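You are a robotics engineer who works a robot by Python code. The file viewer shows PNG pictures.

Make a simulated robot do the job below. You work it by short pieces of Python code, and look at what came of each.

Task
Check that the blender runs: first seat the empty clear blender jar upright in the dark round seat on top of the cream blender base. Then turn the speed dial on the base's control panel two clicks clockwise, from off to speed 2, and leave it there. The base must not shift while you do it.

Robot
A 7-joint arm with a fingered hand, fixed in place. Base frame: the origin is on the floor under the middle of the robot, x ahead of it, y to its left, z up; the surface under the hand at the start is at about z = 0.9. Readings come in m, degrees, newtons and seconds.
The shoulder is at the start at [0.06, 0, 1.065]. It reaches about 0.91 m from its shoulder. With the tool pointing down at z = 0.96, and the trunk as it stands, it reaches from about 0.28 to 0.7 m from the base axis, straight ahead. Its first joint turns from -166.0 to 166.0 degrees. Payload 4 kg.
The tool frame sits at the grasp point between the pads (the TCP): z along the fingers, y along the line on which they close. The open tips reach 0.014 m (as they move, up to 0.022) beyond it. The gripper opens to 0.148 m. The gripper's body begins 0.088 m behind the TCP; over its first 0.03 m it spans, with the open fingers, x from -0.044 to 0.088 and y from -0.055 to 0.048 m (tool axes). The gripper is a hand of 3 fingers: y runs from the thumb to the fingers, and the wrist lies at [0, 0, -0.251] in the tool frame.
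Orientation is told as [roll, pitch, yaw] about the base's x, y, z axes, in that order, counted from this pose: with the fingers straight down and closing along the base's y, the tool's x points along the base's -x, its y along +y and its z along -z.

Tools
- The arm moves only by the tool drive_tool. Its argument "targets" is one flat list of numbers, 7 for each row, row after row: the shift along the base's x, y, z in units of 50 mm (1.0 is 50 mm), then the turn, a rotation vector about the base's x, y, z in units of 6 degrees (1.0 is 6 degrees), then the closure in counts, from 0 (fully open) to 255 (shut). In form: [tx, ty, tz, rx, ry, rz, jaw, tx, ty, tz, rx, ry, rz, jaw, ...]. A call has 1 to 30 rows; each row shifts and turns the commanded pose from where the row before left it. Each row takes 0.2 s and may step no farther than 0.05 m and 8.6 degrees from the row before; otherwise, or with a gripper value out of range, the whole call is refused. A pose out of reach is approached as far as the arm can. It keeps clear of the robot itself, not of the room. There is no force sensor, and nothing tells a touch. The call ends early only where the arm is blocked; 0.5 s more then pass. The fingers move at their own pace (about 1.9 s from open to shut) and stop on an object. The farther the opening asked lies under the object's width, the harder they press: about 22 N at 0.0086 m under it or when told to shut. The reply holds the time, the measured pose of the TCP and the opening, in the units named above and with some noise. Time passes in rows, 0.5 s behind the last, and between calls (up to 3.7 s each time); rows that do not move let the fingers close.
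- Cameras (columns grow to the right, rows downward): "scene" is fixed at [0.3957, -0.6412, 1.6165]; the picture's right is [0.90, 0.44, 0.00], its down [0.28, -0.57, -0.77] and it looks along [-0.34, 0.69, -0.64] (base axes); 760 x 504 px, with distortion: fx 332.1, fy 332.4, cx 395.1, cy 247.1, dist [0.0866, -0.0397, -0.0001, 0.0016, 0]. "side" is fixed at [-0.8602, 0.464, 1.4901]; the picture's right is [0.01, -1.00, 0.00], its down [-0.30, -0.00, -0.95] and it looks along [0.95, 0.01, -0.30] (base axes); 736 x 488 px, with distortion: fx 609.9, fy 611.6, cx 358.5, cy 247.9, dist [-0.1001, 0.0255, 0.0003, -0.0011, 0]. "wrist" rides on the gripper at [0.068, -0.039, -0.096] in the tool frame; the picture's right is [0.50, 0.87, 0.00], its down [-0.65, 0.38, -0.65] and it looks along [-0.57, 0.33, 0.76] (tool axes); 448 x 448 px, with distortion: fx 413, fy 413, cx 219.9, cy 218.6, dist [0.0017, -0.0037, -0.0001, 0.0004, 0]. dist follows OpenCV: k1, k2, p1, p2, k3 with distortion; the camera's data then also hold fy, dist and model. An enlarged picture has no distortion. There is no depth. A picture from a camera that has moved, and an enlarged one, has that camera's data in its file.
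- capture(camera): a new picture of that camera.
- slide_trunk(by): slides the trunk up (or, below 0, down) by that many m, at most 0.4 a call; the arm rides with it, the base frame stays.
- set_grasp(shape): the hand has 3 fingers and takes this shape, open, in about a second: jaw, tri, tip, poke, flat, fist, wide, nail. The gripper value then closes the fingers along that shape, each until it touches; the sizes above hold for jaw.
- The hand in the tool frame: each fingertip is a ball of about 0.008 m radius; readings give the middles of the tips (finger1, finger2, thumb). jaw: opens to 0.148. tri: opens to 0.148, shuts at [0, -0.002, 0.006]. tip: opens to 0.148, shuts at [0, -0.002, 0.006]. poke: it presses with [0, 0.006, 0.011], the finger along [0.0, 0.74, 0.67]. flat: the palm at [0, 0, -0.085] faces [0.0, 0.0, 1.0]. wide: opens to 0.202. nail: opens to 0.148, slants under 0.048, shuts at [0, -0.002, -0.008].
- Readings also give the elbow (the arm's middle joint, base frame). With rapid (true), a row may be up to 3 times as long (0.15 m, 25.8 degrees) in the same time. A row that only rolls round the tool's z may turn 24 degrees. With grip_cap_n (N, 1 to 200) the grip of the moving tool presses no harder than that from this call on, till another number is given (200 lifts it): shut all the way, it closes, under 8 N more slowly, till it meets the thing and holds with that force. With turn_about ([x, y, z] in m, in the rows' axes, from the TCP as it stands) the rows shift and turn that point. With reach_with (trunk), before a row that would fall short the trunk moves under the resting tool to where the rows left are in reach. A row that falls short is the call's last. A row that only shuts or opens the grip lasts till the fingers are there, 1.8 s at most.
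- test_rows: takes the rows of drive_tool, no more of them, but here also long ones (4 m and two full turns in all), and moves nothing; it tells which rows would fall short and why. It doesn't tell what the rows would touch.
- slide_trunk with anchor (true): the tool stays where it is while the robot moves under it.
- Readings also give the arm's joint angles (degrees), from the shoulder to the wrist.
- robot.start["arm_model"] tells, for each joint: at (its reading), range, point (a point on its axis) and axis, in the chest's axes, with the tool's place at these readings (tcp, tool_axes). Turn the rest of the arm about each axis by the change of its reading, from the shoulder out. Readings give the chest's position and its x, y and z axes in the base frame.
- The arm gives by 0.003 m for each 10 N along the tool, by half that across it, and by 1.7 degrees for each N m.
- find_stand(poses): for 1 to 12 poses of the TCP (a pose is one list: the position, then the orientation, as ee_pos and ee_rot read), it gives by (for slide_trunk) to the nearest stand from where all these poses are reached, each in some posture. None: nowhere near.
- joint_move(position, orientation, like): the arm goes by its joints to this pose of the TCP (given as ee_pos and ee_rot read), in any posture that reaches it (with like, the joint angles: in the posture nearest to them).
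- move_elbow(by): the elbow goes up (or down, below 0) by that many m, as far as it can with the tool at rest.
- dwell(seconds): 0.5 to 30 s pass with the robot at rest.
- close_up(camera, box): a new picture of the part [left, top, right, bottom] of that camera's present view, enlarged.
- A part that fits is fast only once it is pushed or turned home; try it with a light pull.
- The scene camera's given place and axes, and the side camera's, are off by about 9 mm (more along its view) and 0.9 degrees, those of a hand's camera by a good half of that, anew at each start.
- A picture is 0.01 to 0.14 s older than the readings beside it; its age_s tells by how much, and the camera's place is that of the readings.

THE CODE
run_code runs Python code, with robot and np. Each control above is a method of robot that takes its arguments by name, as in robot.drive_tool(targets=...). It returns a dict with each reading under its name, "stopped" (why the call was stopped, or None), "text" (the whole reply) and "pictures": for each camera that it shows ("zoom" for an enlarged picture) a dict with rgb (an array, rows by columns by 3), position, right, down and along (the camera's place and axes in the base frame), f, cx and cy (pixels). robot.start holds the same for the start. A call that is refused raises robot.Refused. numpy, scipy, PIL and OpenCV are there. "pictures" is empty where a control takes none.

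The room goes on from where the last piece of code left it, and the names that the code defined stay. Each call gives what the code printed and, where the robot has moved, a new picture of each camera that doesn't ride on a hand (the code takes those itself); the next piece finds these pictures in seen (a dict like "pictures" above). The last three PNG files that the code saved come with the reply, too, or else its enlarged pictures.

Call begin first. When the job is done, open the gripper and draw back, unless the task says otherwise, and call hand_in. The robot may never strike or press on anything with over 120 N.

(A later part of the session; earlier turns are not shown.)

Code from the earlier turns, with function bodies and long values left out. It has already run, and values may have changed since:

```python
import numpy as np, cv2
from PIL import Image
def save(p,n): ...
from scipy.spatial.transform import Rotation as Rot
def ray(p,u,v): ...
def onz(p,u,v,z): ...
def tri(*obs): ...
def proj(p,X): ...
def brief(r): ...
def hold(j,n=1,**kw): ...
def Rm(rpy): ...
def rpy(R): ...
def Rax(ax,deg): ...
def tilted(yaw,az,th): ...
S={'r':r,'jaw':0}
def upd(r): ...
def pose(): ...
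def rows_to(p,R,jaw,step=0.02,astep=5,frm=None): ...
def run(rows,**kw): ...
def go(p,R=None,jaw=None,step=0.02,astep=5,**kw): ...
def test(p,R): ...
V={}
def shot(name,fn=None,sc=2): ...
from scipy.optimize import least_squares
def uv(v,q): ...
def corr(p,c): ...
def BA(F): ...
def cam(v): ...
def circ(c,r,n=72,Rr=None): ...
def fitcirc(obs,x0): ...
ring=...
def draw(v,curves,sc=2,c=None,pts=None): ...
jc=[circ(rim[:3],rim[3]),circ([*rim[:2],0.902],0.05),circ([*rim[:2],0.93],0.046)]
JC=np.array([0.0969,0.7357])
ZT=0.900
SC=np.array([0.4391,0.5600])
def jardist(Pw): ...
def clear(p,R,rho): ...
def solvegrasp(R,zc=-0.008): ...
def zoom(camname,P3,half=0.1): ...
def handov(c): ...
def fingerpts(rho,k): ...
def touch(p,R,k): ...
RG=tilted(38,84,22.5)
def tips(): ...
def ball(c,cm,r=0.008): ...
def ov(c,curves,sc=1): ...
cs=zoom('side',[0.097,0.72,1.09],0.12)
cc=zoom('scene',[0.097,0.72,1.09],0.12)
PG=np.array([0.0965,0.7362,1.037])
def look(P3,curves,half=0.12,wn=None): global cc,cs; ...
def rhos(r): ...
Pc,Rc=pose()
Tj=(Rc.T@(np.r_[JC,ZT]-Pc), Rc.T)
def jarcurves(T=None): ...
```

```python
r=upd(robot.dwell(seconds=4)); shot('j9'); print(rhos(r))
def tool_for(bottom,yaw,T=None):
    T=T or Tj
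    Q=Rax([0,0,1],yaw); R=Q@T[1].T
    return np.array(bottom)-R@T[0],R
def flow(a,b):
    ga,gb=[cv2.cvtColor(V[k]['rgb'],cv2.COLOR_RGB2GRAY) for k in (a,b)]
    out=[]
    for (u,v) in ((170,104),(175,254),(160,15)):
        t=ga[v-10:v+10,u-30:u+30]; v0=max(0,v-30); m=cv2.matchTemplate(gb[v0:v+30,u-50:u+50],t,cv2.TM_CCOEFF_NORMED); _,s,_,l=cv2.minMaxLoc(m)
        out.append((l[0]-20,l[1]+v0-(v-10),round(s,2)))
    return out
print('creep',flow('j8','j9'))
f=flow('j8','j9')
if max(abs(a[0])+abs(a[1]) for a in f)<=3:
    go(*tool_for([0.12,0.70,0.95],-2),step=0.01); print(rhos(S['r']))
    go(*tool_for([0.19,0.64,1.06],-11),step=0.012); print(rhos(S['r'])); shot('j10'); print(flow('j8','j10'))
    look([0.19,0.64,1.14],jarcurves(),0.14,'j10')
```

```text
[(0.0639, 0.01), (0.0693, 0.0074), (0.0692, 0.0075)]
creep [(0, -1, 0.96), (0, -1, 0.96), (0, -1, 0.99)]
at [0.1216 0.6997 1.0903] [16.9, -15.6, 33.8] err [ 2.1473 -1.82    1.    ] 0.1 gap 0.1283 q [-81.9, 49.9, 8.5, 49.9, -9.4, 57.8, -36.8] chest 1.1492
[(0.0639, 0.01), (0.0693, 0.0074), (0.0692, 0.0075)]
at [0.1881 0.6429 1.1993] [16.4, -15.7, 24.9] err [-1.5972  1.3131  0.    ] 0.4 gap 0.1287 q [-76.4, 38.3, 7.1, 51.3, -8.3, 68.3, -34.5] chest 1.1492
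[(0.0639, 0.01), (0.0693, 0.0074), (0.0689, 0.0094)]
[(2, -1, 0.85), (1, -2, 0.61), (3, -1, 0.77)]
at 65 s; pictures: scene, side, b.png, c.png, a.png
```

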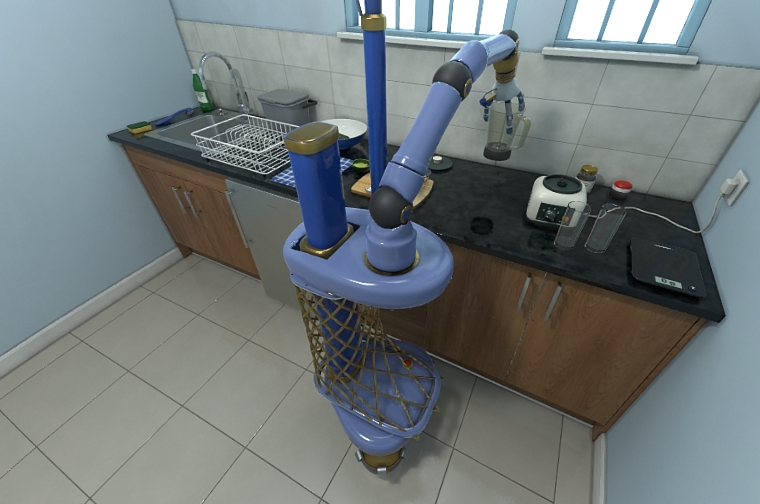

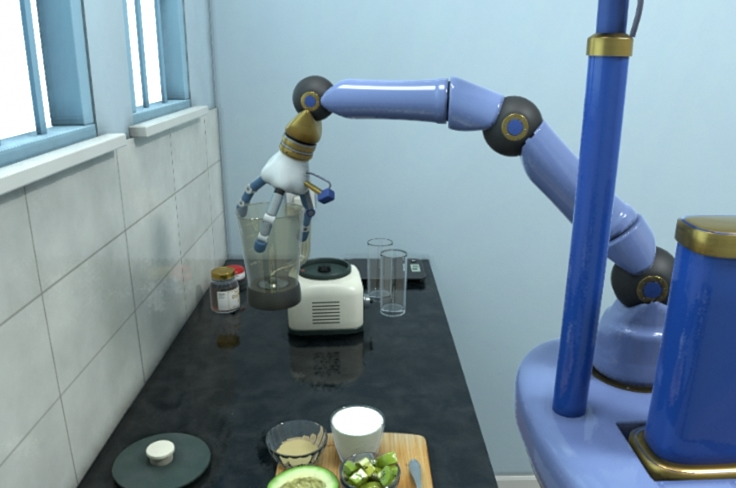

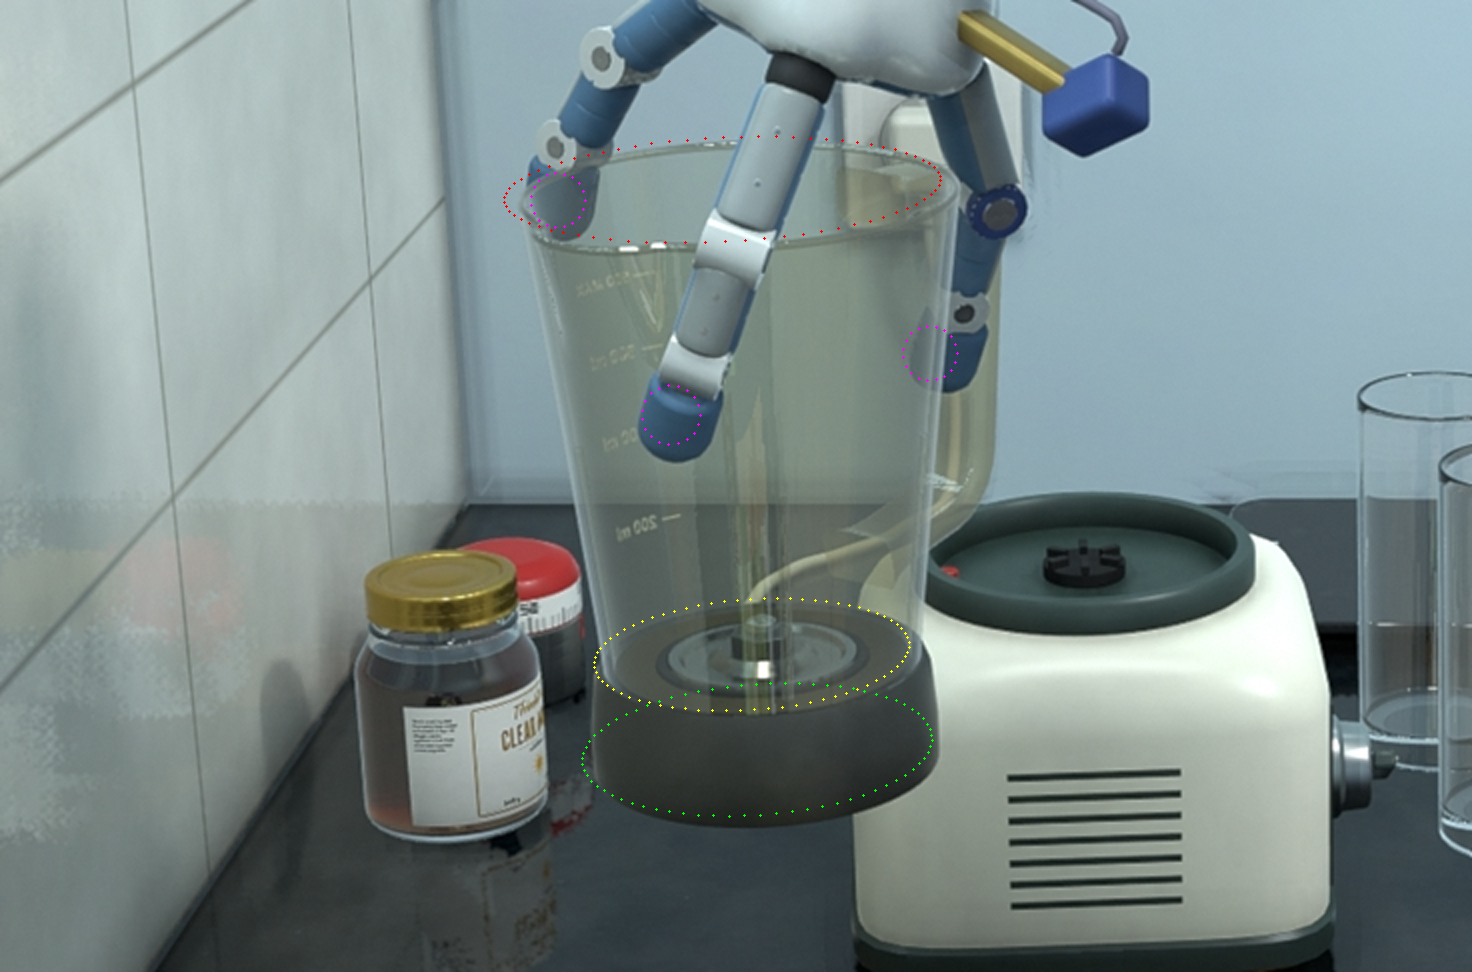

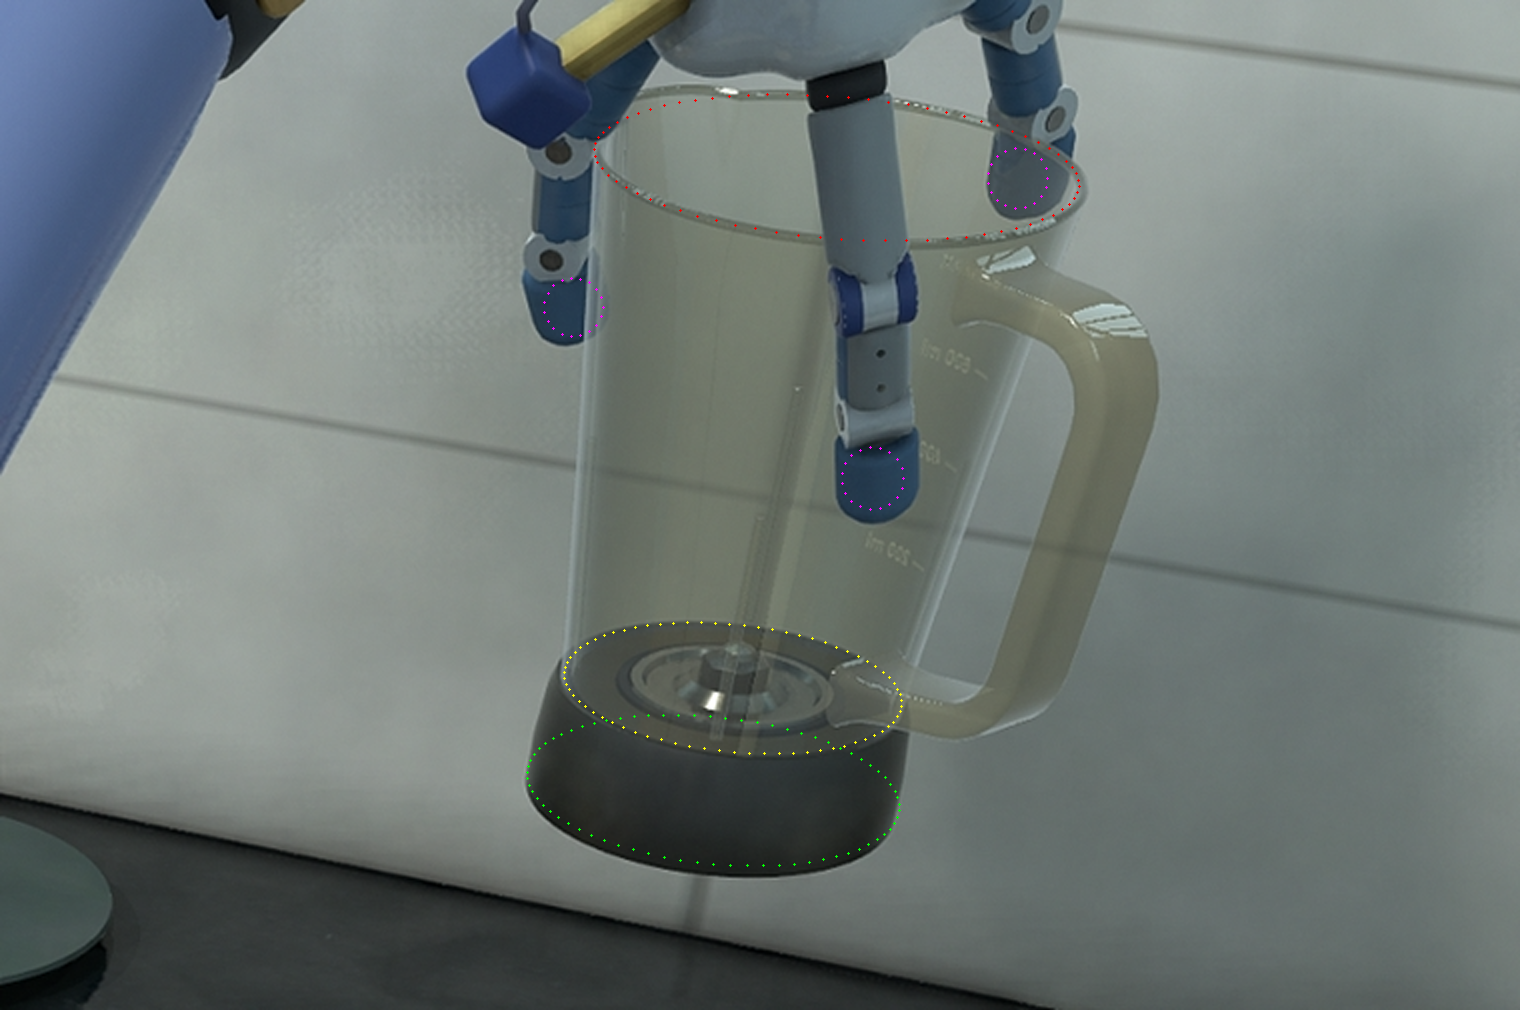

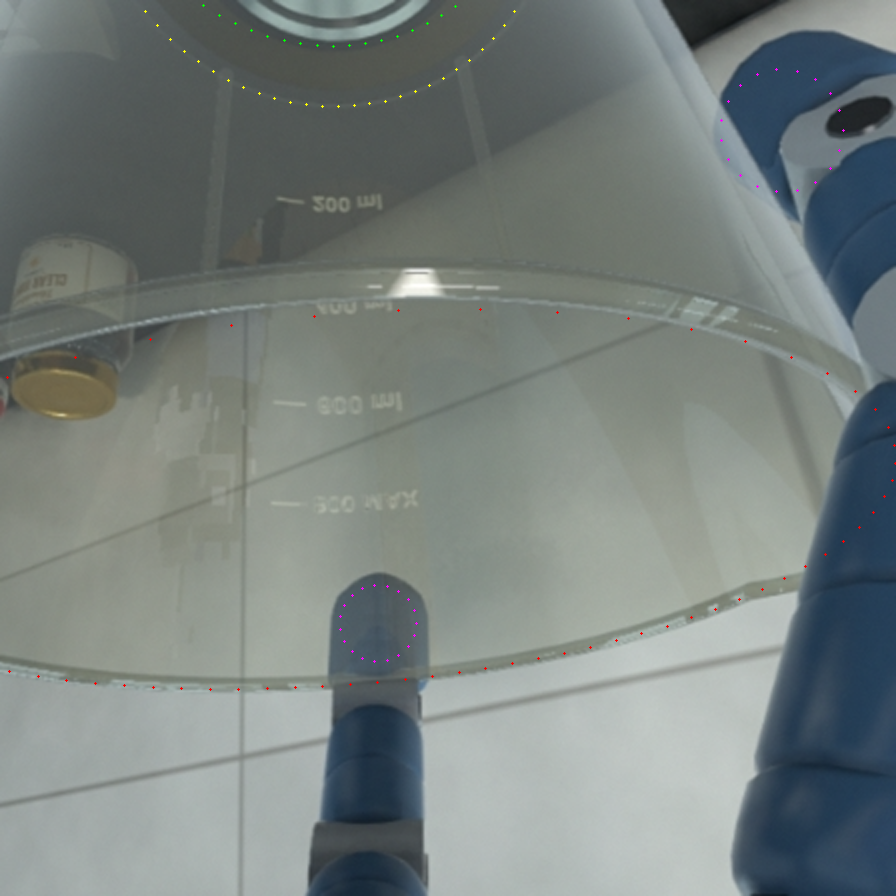

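```python
S['cmd']=pose()
def go(p,R=None,jaw=None,step=0.02,astep=5,**kw):
    if R is None: R=S['cmd'][1]
    if jaw is None: jaw=S['jaw']
    S['jaw']=jaw; p=np.array(p,float)
    r=run(rows_to(p,R,jaw,step,astep,frm=S['cmd']),**kw)
    pp,RR=pose(); S['cmd']=(p,R) if not r['stopped'] else pose()
    print('at',pp,r['ee_rot'],'err',((pp-p)*1000).round(1),Rot.from_matrix(RR@R.T).as_rotvec(degrees=True).round(1),'gap',r['finger_gap'],'q',r['joint angles'],'chest',r['chest position'][2])
    return r
pt,Rt=tool_for([SC[0],SC[1]+0.002,1.063],-29); test(pt,Rt)
go(*tool_for([0.32,0.60,1.068],-20),step=0.015)
go(pt,Rt,step=0.012); print(rhos(S['r'])); shot('j11'); print(flow('j8','j11'))
bc=[circ(ring[:3],ring[3]),circ(ring[:3],0.0548)]
look([*SC,1.12],jarcurves()+bc,0.13,'j11')
```

```text
every row is in reach
fingertips at the last pose, as now bent (base frame): [[0.383, 0.59, 1.186], [0.494, 0.604, 1.22], [0.455, 0.502, 1.174]]
at [0.3217 0.6021 1.208 ] [16.7, -15.9, 15.7] err [1.8 0.5 0.7] [-0.  -0.3 -0.1] gap 0.1283 q [-64.4, 38.1, 5.8, 50.1, -5.8, 69.0, -38.8] chest 1.1492
at [0.4412 0.5649 1.2029] [17.1, -15.6, 6.4] err [1.9 1.3 0.6] [ 0.3  0.  -0.3] gap 0.1285 q [-54.5, 45.5, 4.5, 37.8, -4.1, 73.7, -41.4] chest 1.1492
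[(0.0639, 0.0089), (0.068, 0.0081), (0.0689, 0.0094)]
[(3, -3, 0.65), (2, -3, 0.62), (4, -2, 0.77)]
at 70 s; pictures: scene, side, b.png, c.png, a.png
```

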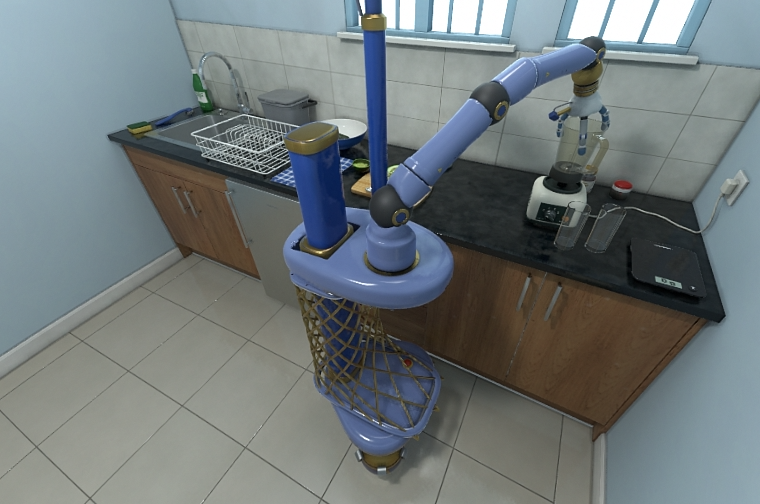

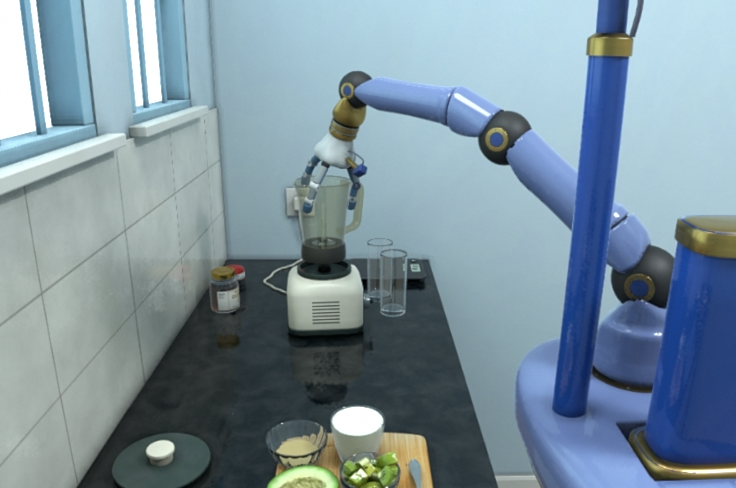

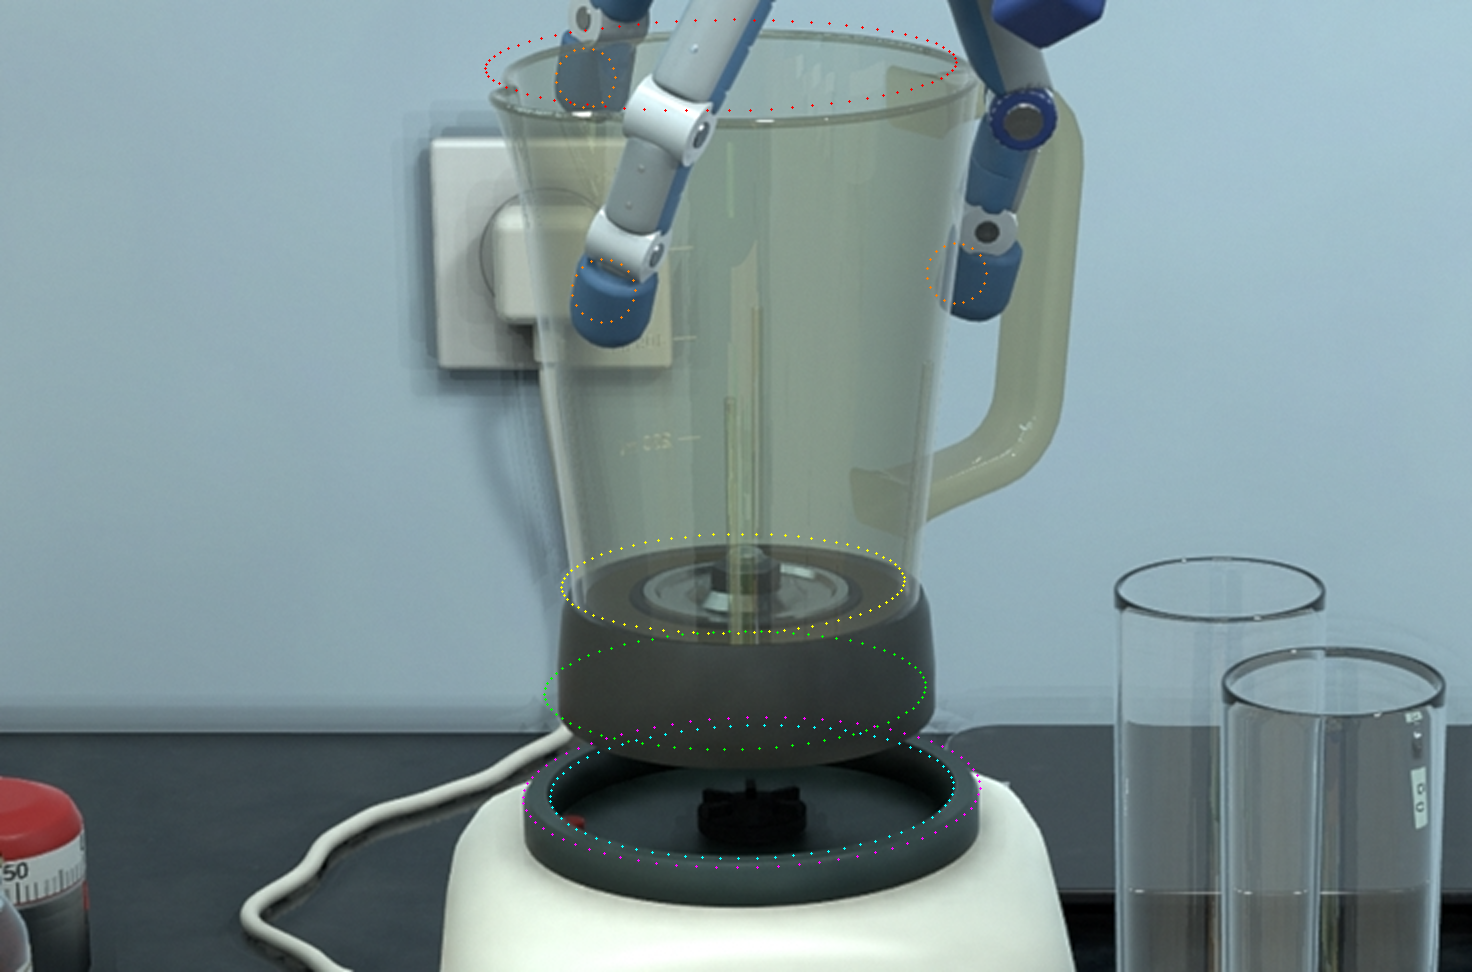

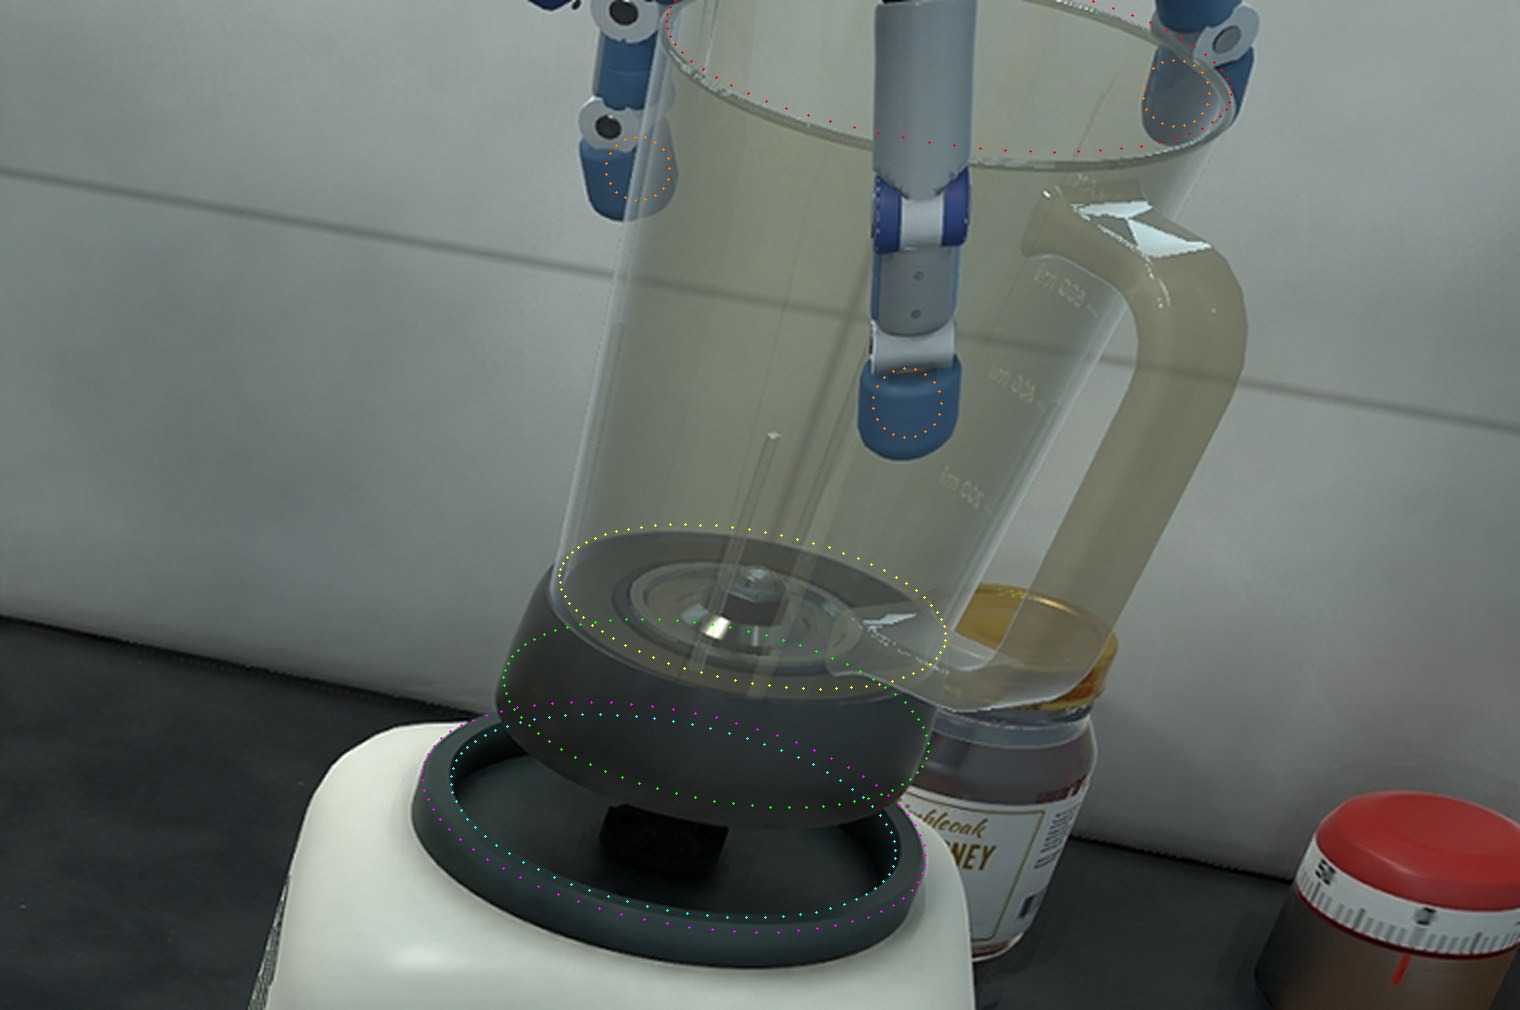

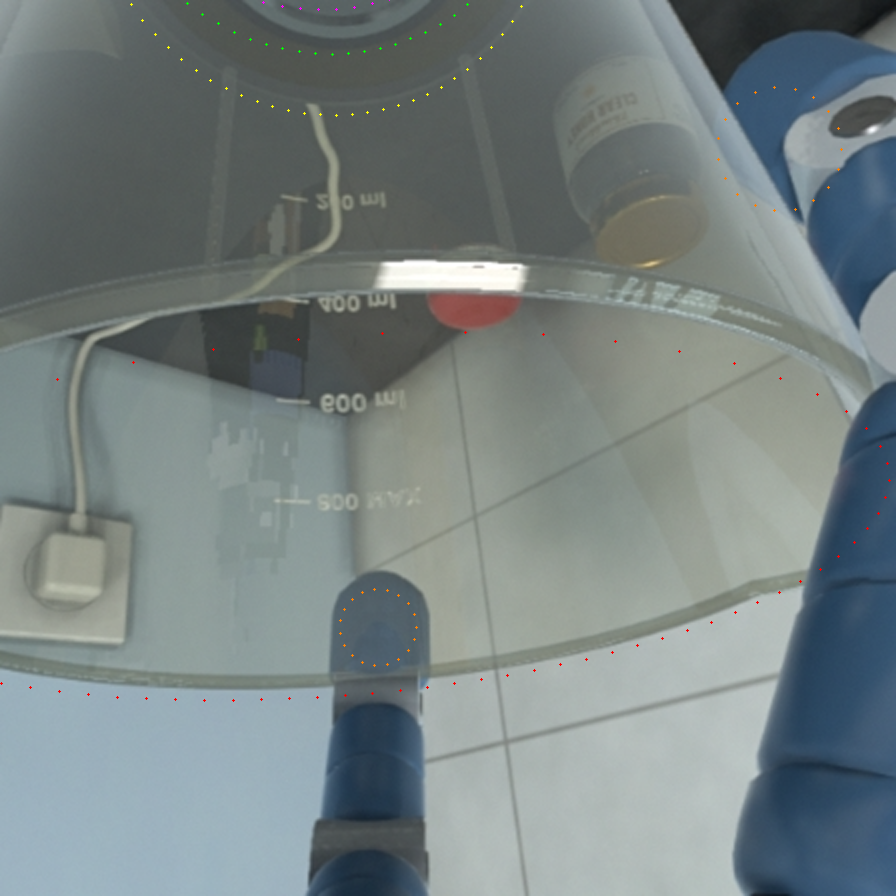

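```python
def h2(q): return (np.array(q,float)+.5)/2-.5
def fitjar(obs,o0):
    # obs: list of (cam,height,radius,pts)
    def res(x):
        Q=Rot.from_rotvec([x[3],x[4],0]).as_matrix(); out=[]
        for c,h,rad,pts in obs:
            cu=proj(c,circ(x[:3]+Q@[0,0,h],rad,2000,Q))
            for q in pts: out.append(np.min(np.linalg.norm(cu-h2(q),axis=1)))
        return np.array(out)
    s=least_squares(res,np.r_[o0,0.001,0.001],x_scale=[.001]*3+[.01]*2,diff_step=None,jac='3-point'); print(s.x[:3],np.degrees(s.x[3:]),'rms px',np.sqrt(np.mean(s.fun**2)))
    return s.x
xj=fitjar([(cs,0.1713,0.0615,[(765,122),(900,108),(850,37),(750,32),(950,56)]),
           (cs,0.03,0.046,[(700,547),(760,545),(850,555),(750,643),(660,637),(850,632)]),
           (cc,0.1713,0.0615,[(668,30),(720,85),(810,130),(1040,167),(1140,162),(1226,112)]),
           (cc,0.03,0.046,[(553,595),(600,542),(700,532),(800,547),(620,660),(720,690),(800,698)])],[0.44,0.562,1.06])
Q=Rot.from_rotvec([xj[3],xj[4],0]).as_matrix()@Rax([0,0,1],-29); p,R=pose()
Tj=(R.T@(xj[:3]-p),R.T@Q)
S['cmd']=pose()   # small offset is carried along
pt,Rt=tool_for([*SC,1.043],-29)
go(pt,Rt,step=0.004); print(rhos(S['r']))
look([*SC,1.06],jarcurves()+bc,0.075)
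```

```text
[0.4397 0.5636 1.0609] [0.5399 0.6114] rms px 1.4220488326391707
at [0.4398 0.5603 1.1838] [16.2, -16.0, 6.5] err [ 0.7 -2.3 -1.2] [-0.3  0.1 -0.1] gap 0.1286 q [-54.7, 43.7, 4.2, 44.3, -4.7, 69.5, -41.0] chest 1.1492
[(0.0639, 0.0089), (0.068, 0.0081), (0.0678, 0.0097)]
at 71 s; pictures: scene, side, b.png, c.png
```

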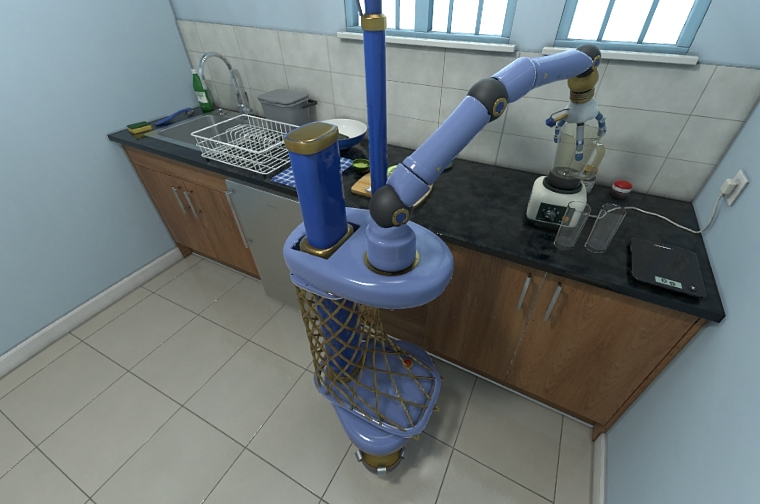

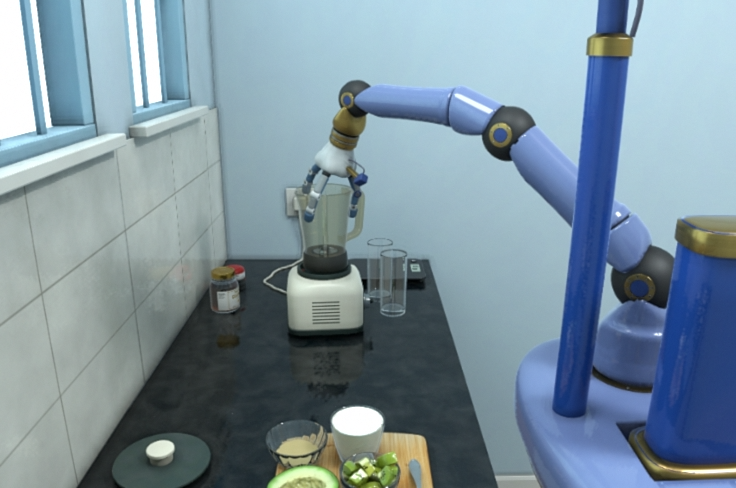

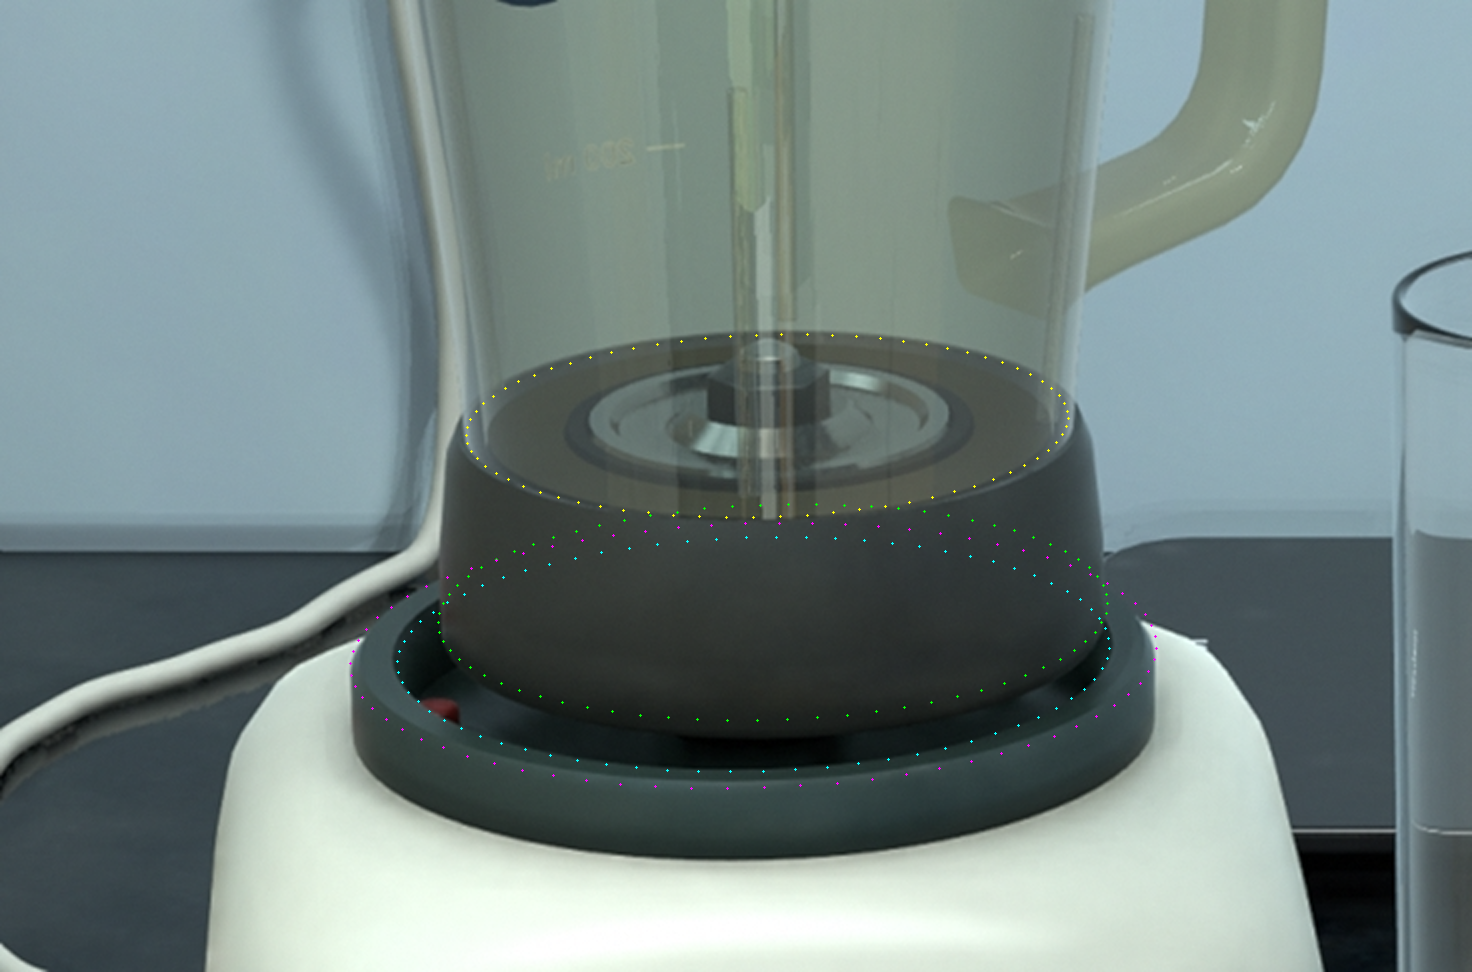

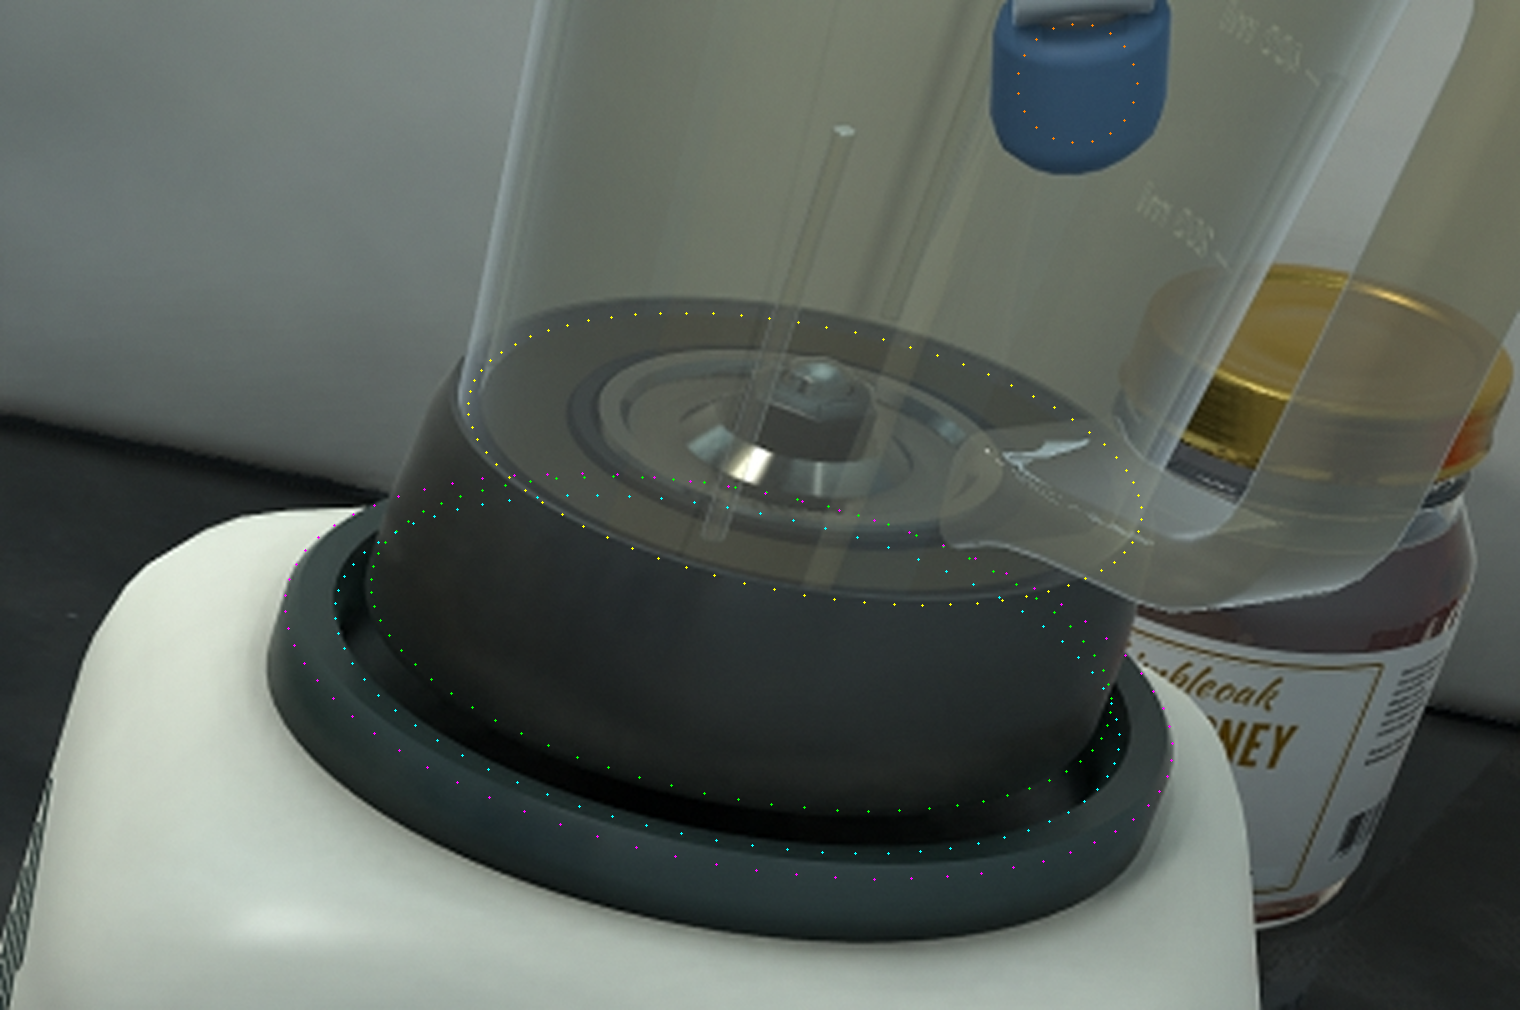

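```python
go(S['cmd'][0]+[0,0.0028,-0.001],step=0.001); r=upd(robot.dwell(seconds=0.5)); print(r['ee_pos'],r['ee_rot'])
look([*SC,1.06],jarcurves()+bc,0.075)
```

```text
at [0.4393 0.5641 1.1826] [16.2, -16.0, 6.5] err [ 0.2 -1.3 -1.4] [-0.3  0.1 -0.1] gap 0.1288 q [-54.9, 44.4, 4.2, 43.4, -4.8, 69.8, -40.8] chest 1.1492
[0.4393, 0.5639, 1.1827] [16.2, -16.0, 6.5]
at 73 s; pictures: scene, side, b.png, c.png
```

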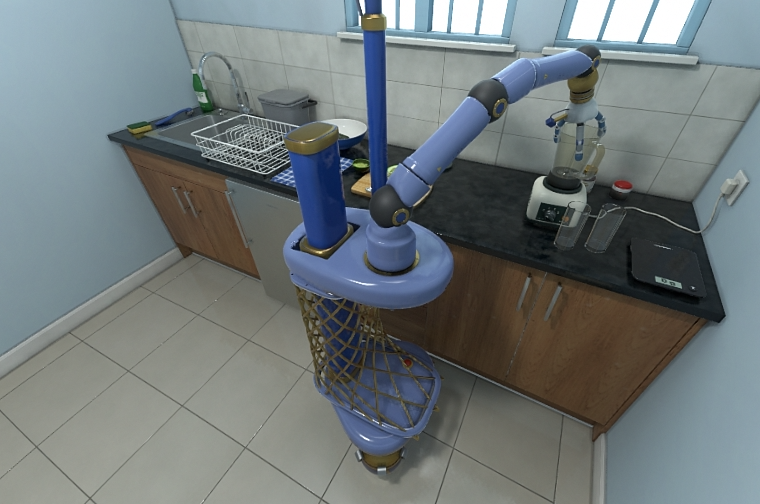

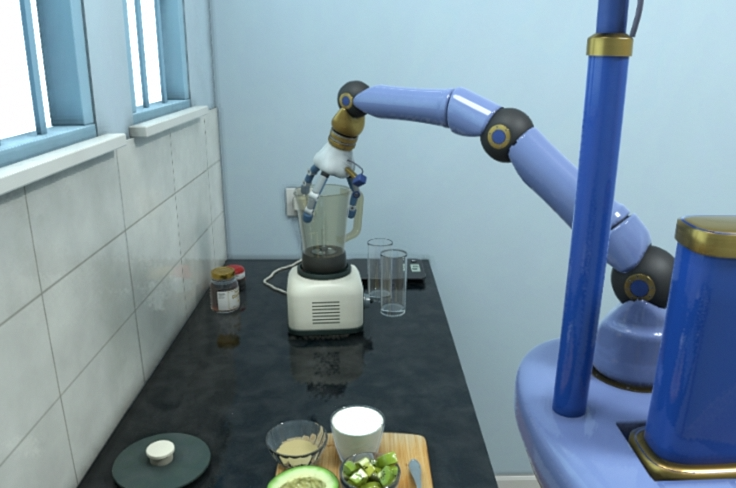

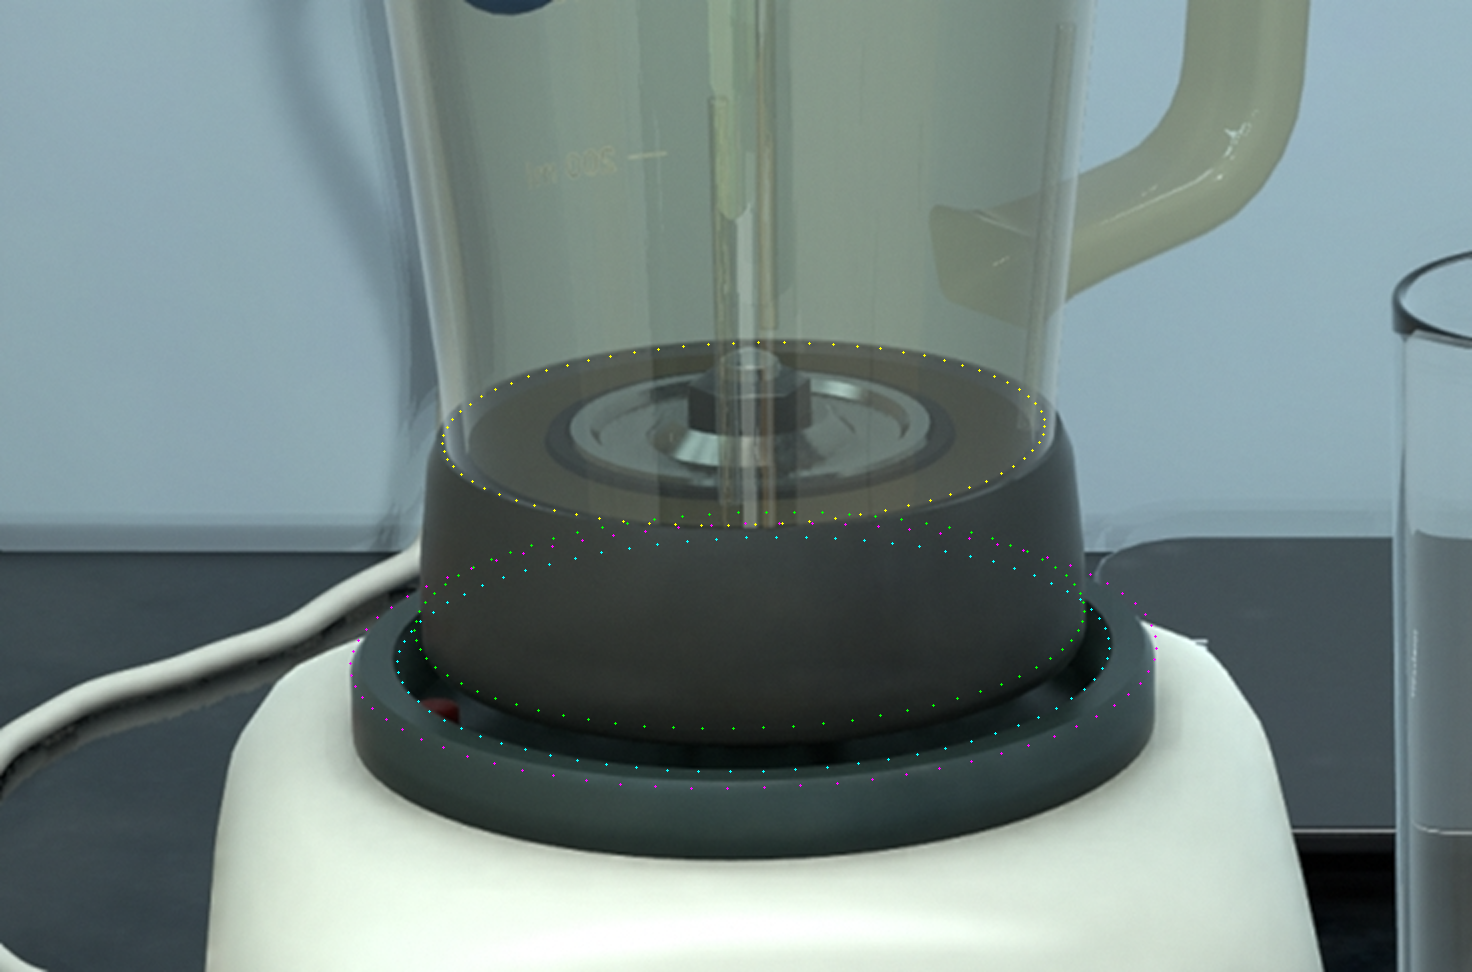

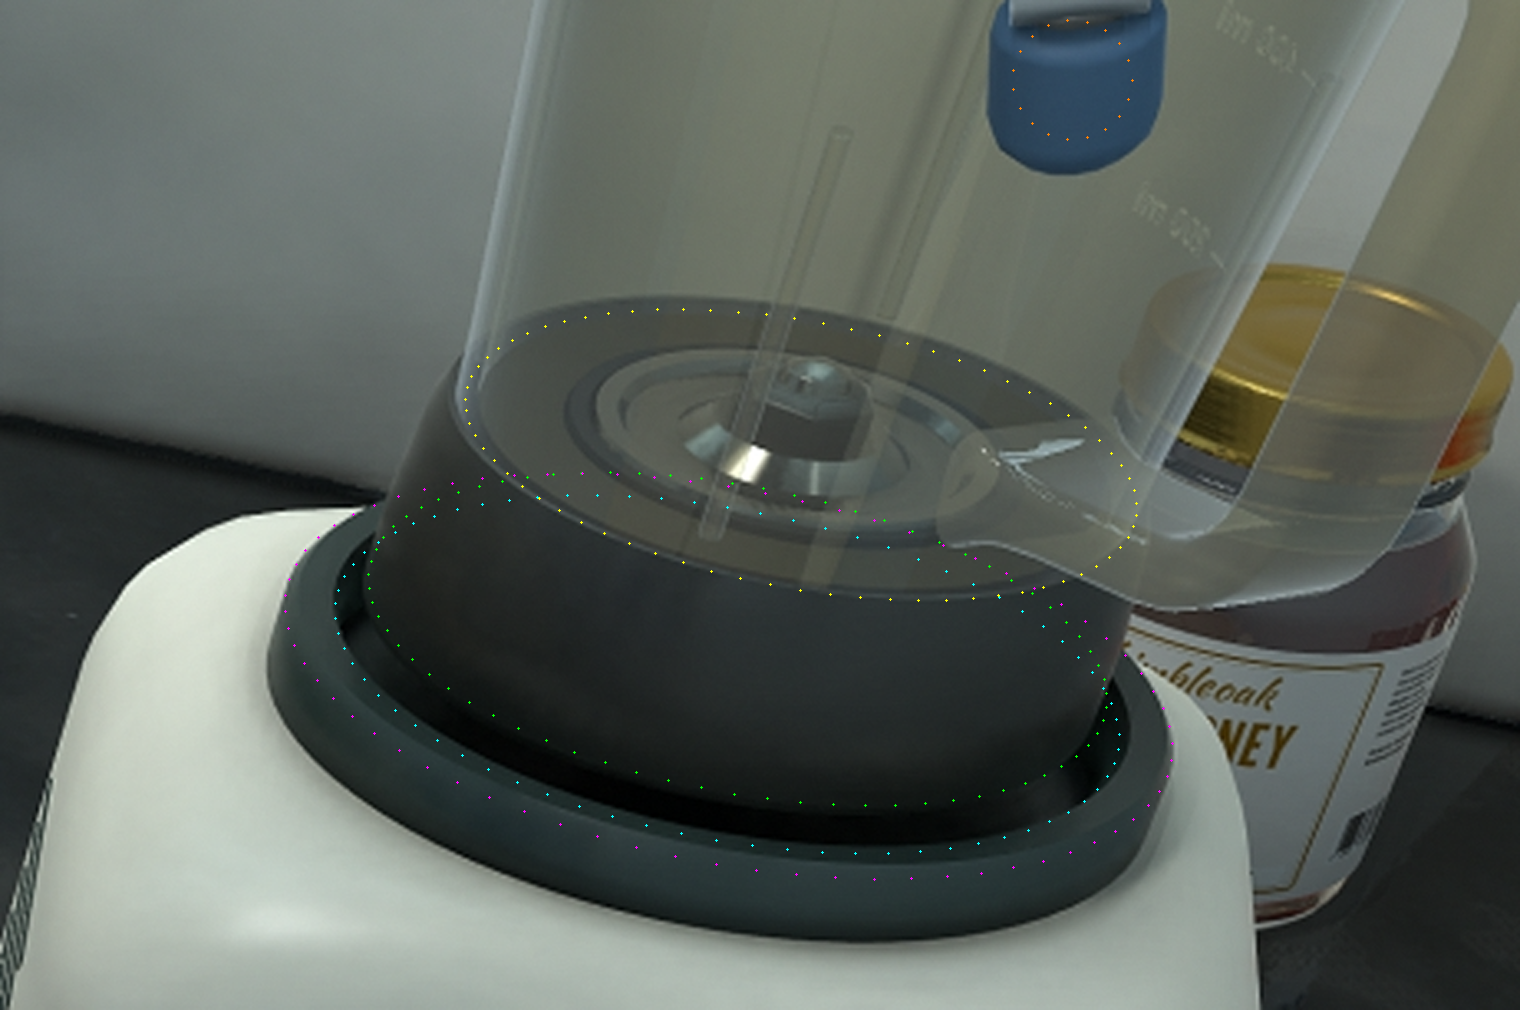

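```python
for dz in (0.005,0.005,0.003,0.002,0.002,0.002,0.0015):
    r=go(S['cmd'][0]+[0,0,-dz],step=0.0015); e=r['ee_pos'][2]-S['cmd'][0][2]; print('   lag',round(e*1000,1),rhos(r))
    if e>-0.0002: break
look([*SC,1.06],jarcurves()+bc,0.075)
```

```text
at [0.4396 0.5637 1.1775] [16.2, -15.9, 6.5] err [ 0.5 -1.7 -1.5] [-0.3  0.2 -0.1] gap 0.1284 q [-54.8, 44.1, 4.2, 44.6, -4.8, 68.8, -40.8] chest 1.1492
   lag -1.5 [(0.0639, 0.0089), (0.068, 0.0081), (0.0678, 0.0097)]
at [0.4389 0.5641 1.1742] [16.2, -15.9, 6.5] err [-0.2 -1.3  0.2] [-0.3  0.2 -0.1] gap 0.1284 q [-54.8, 43.8, 4.2, 46.1, -4.8, 67.6, -40.7] chest 1.1492
   lag 0.2 [(0.0639, 0.0089), (0.068, 0.0081), (0.0678, 0.0097)]
at 76 s; pictures: scene, side, b.png, c.png
```

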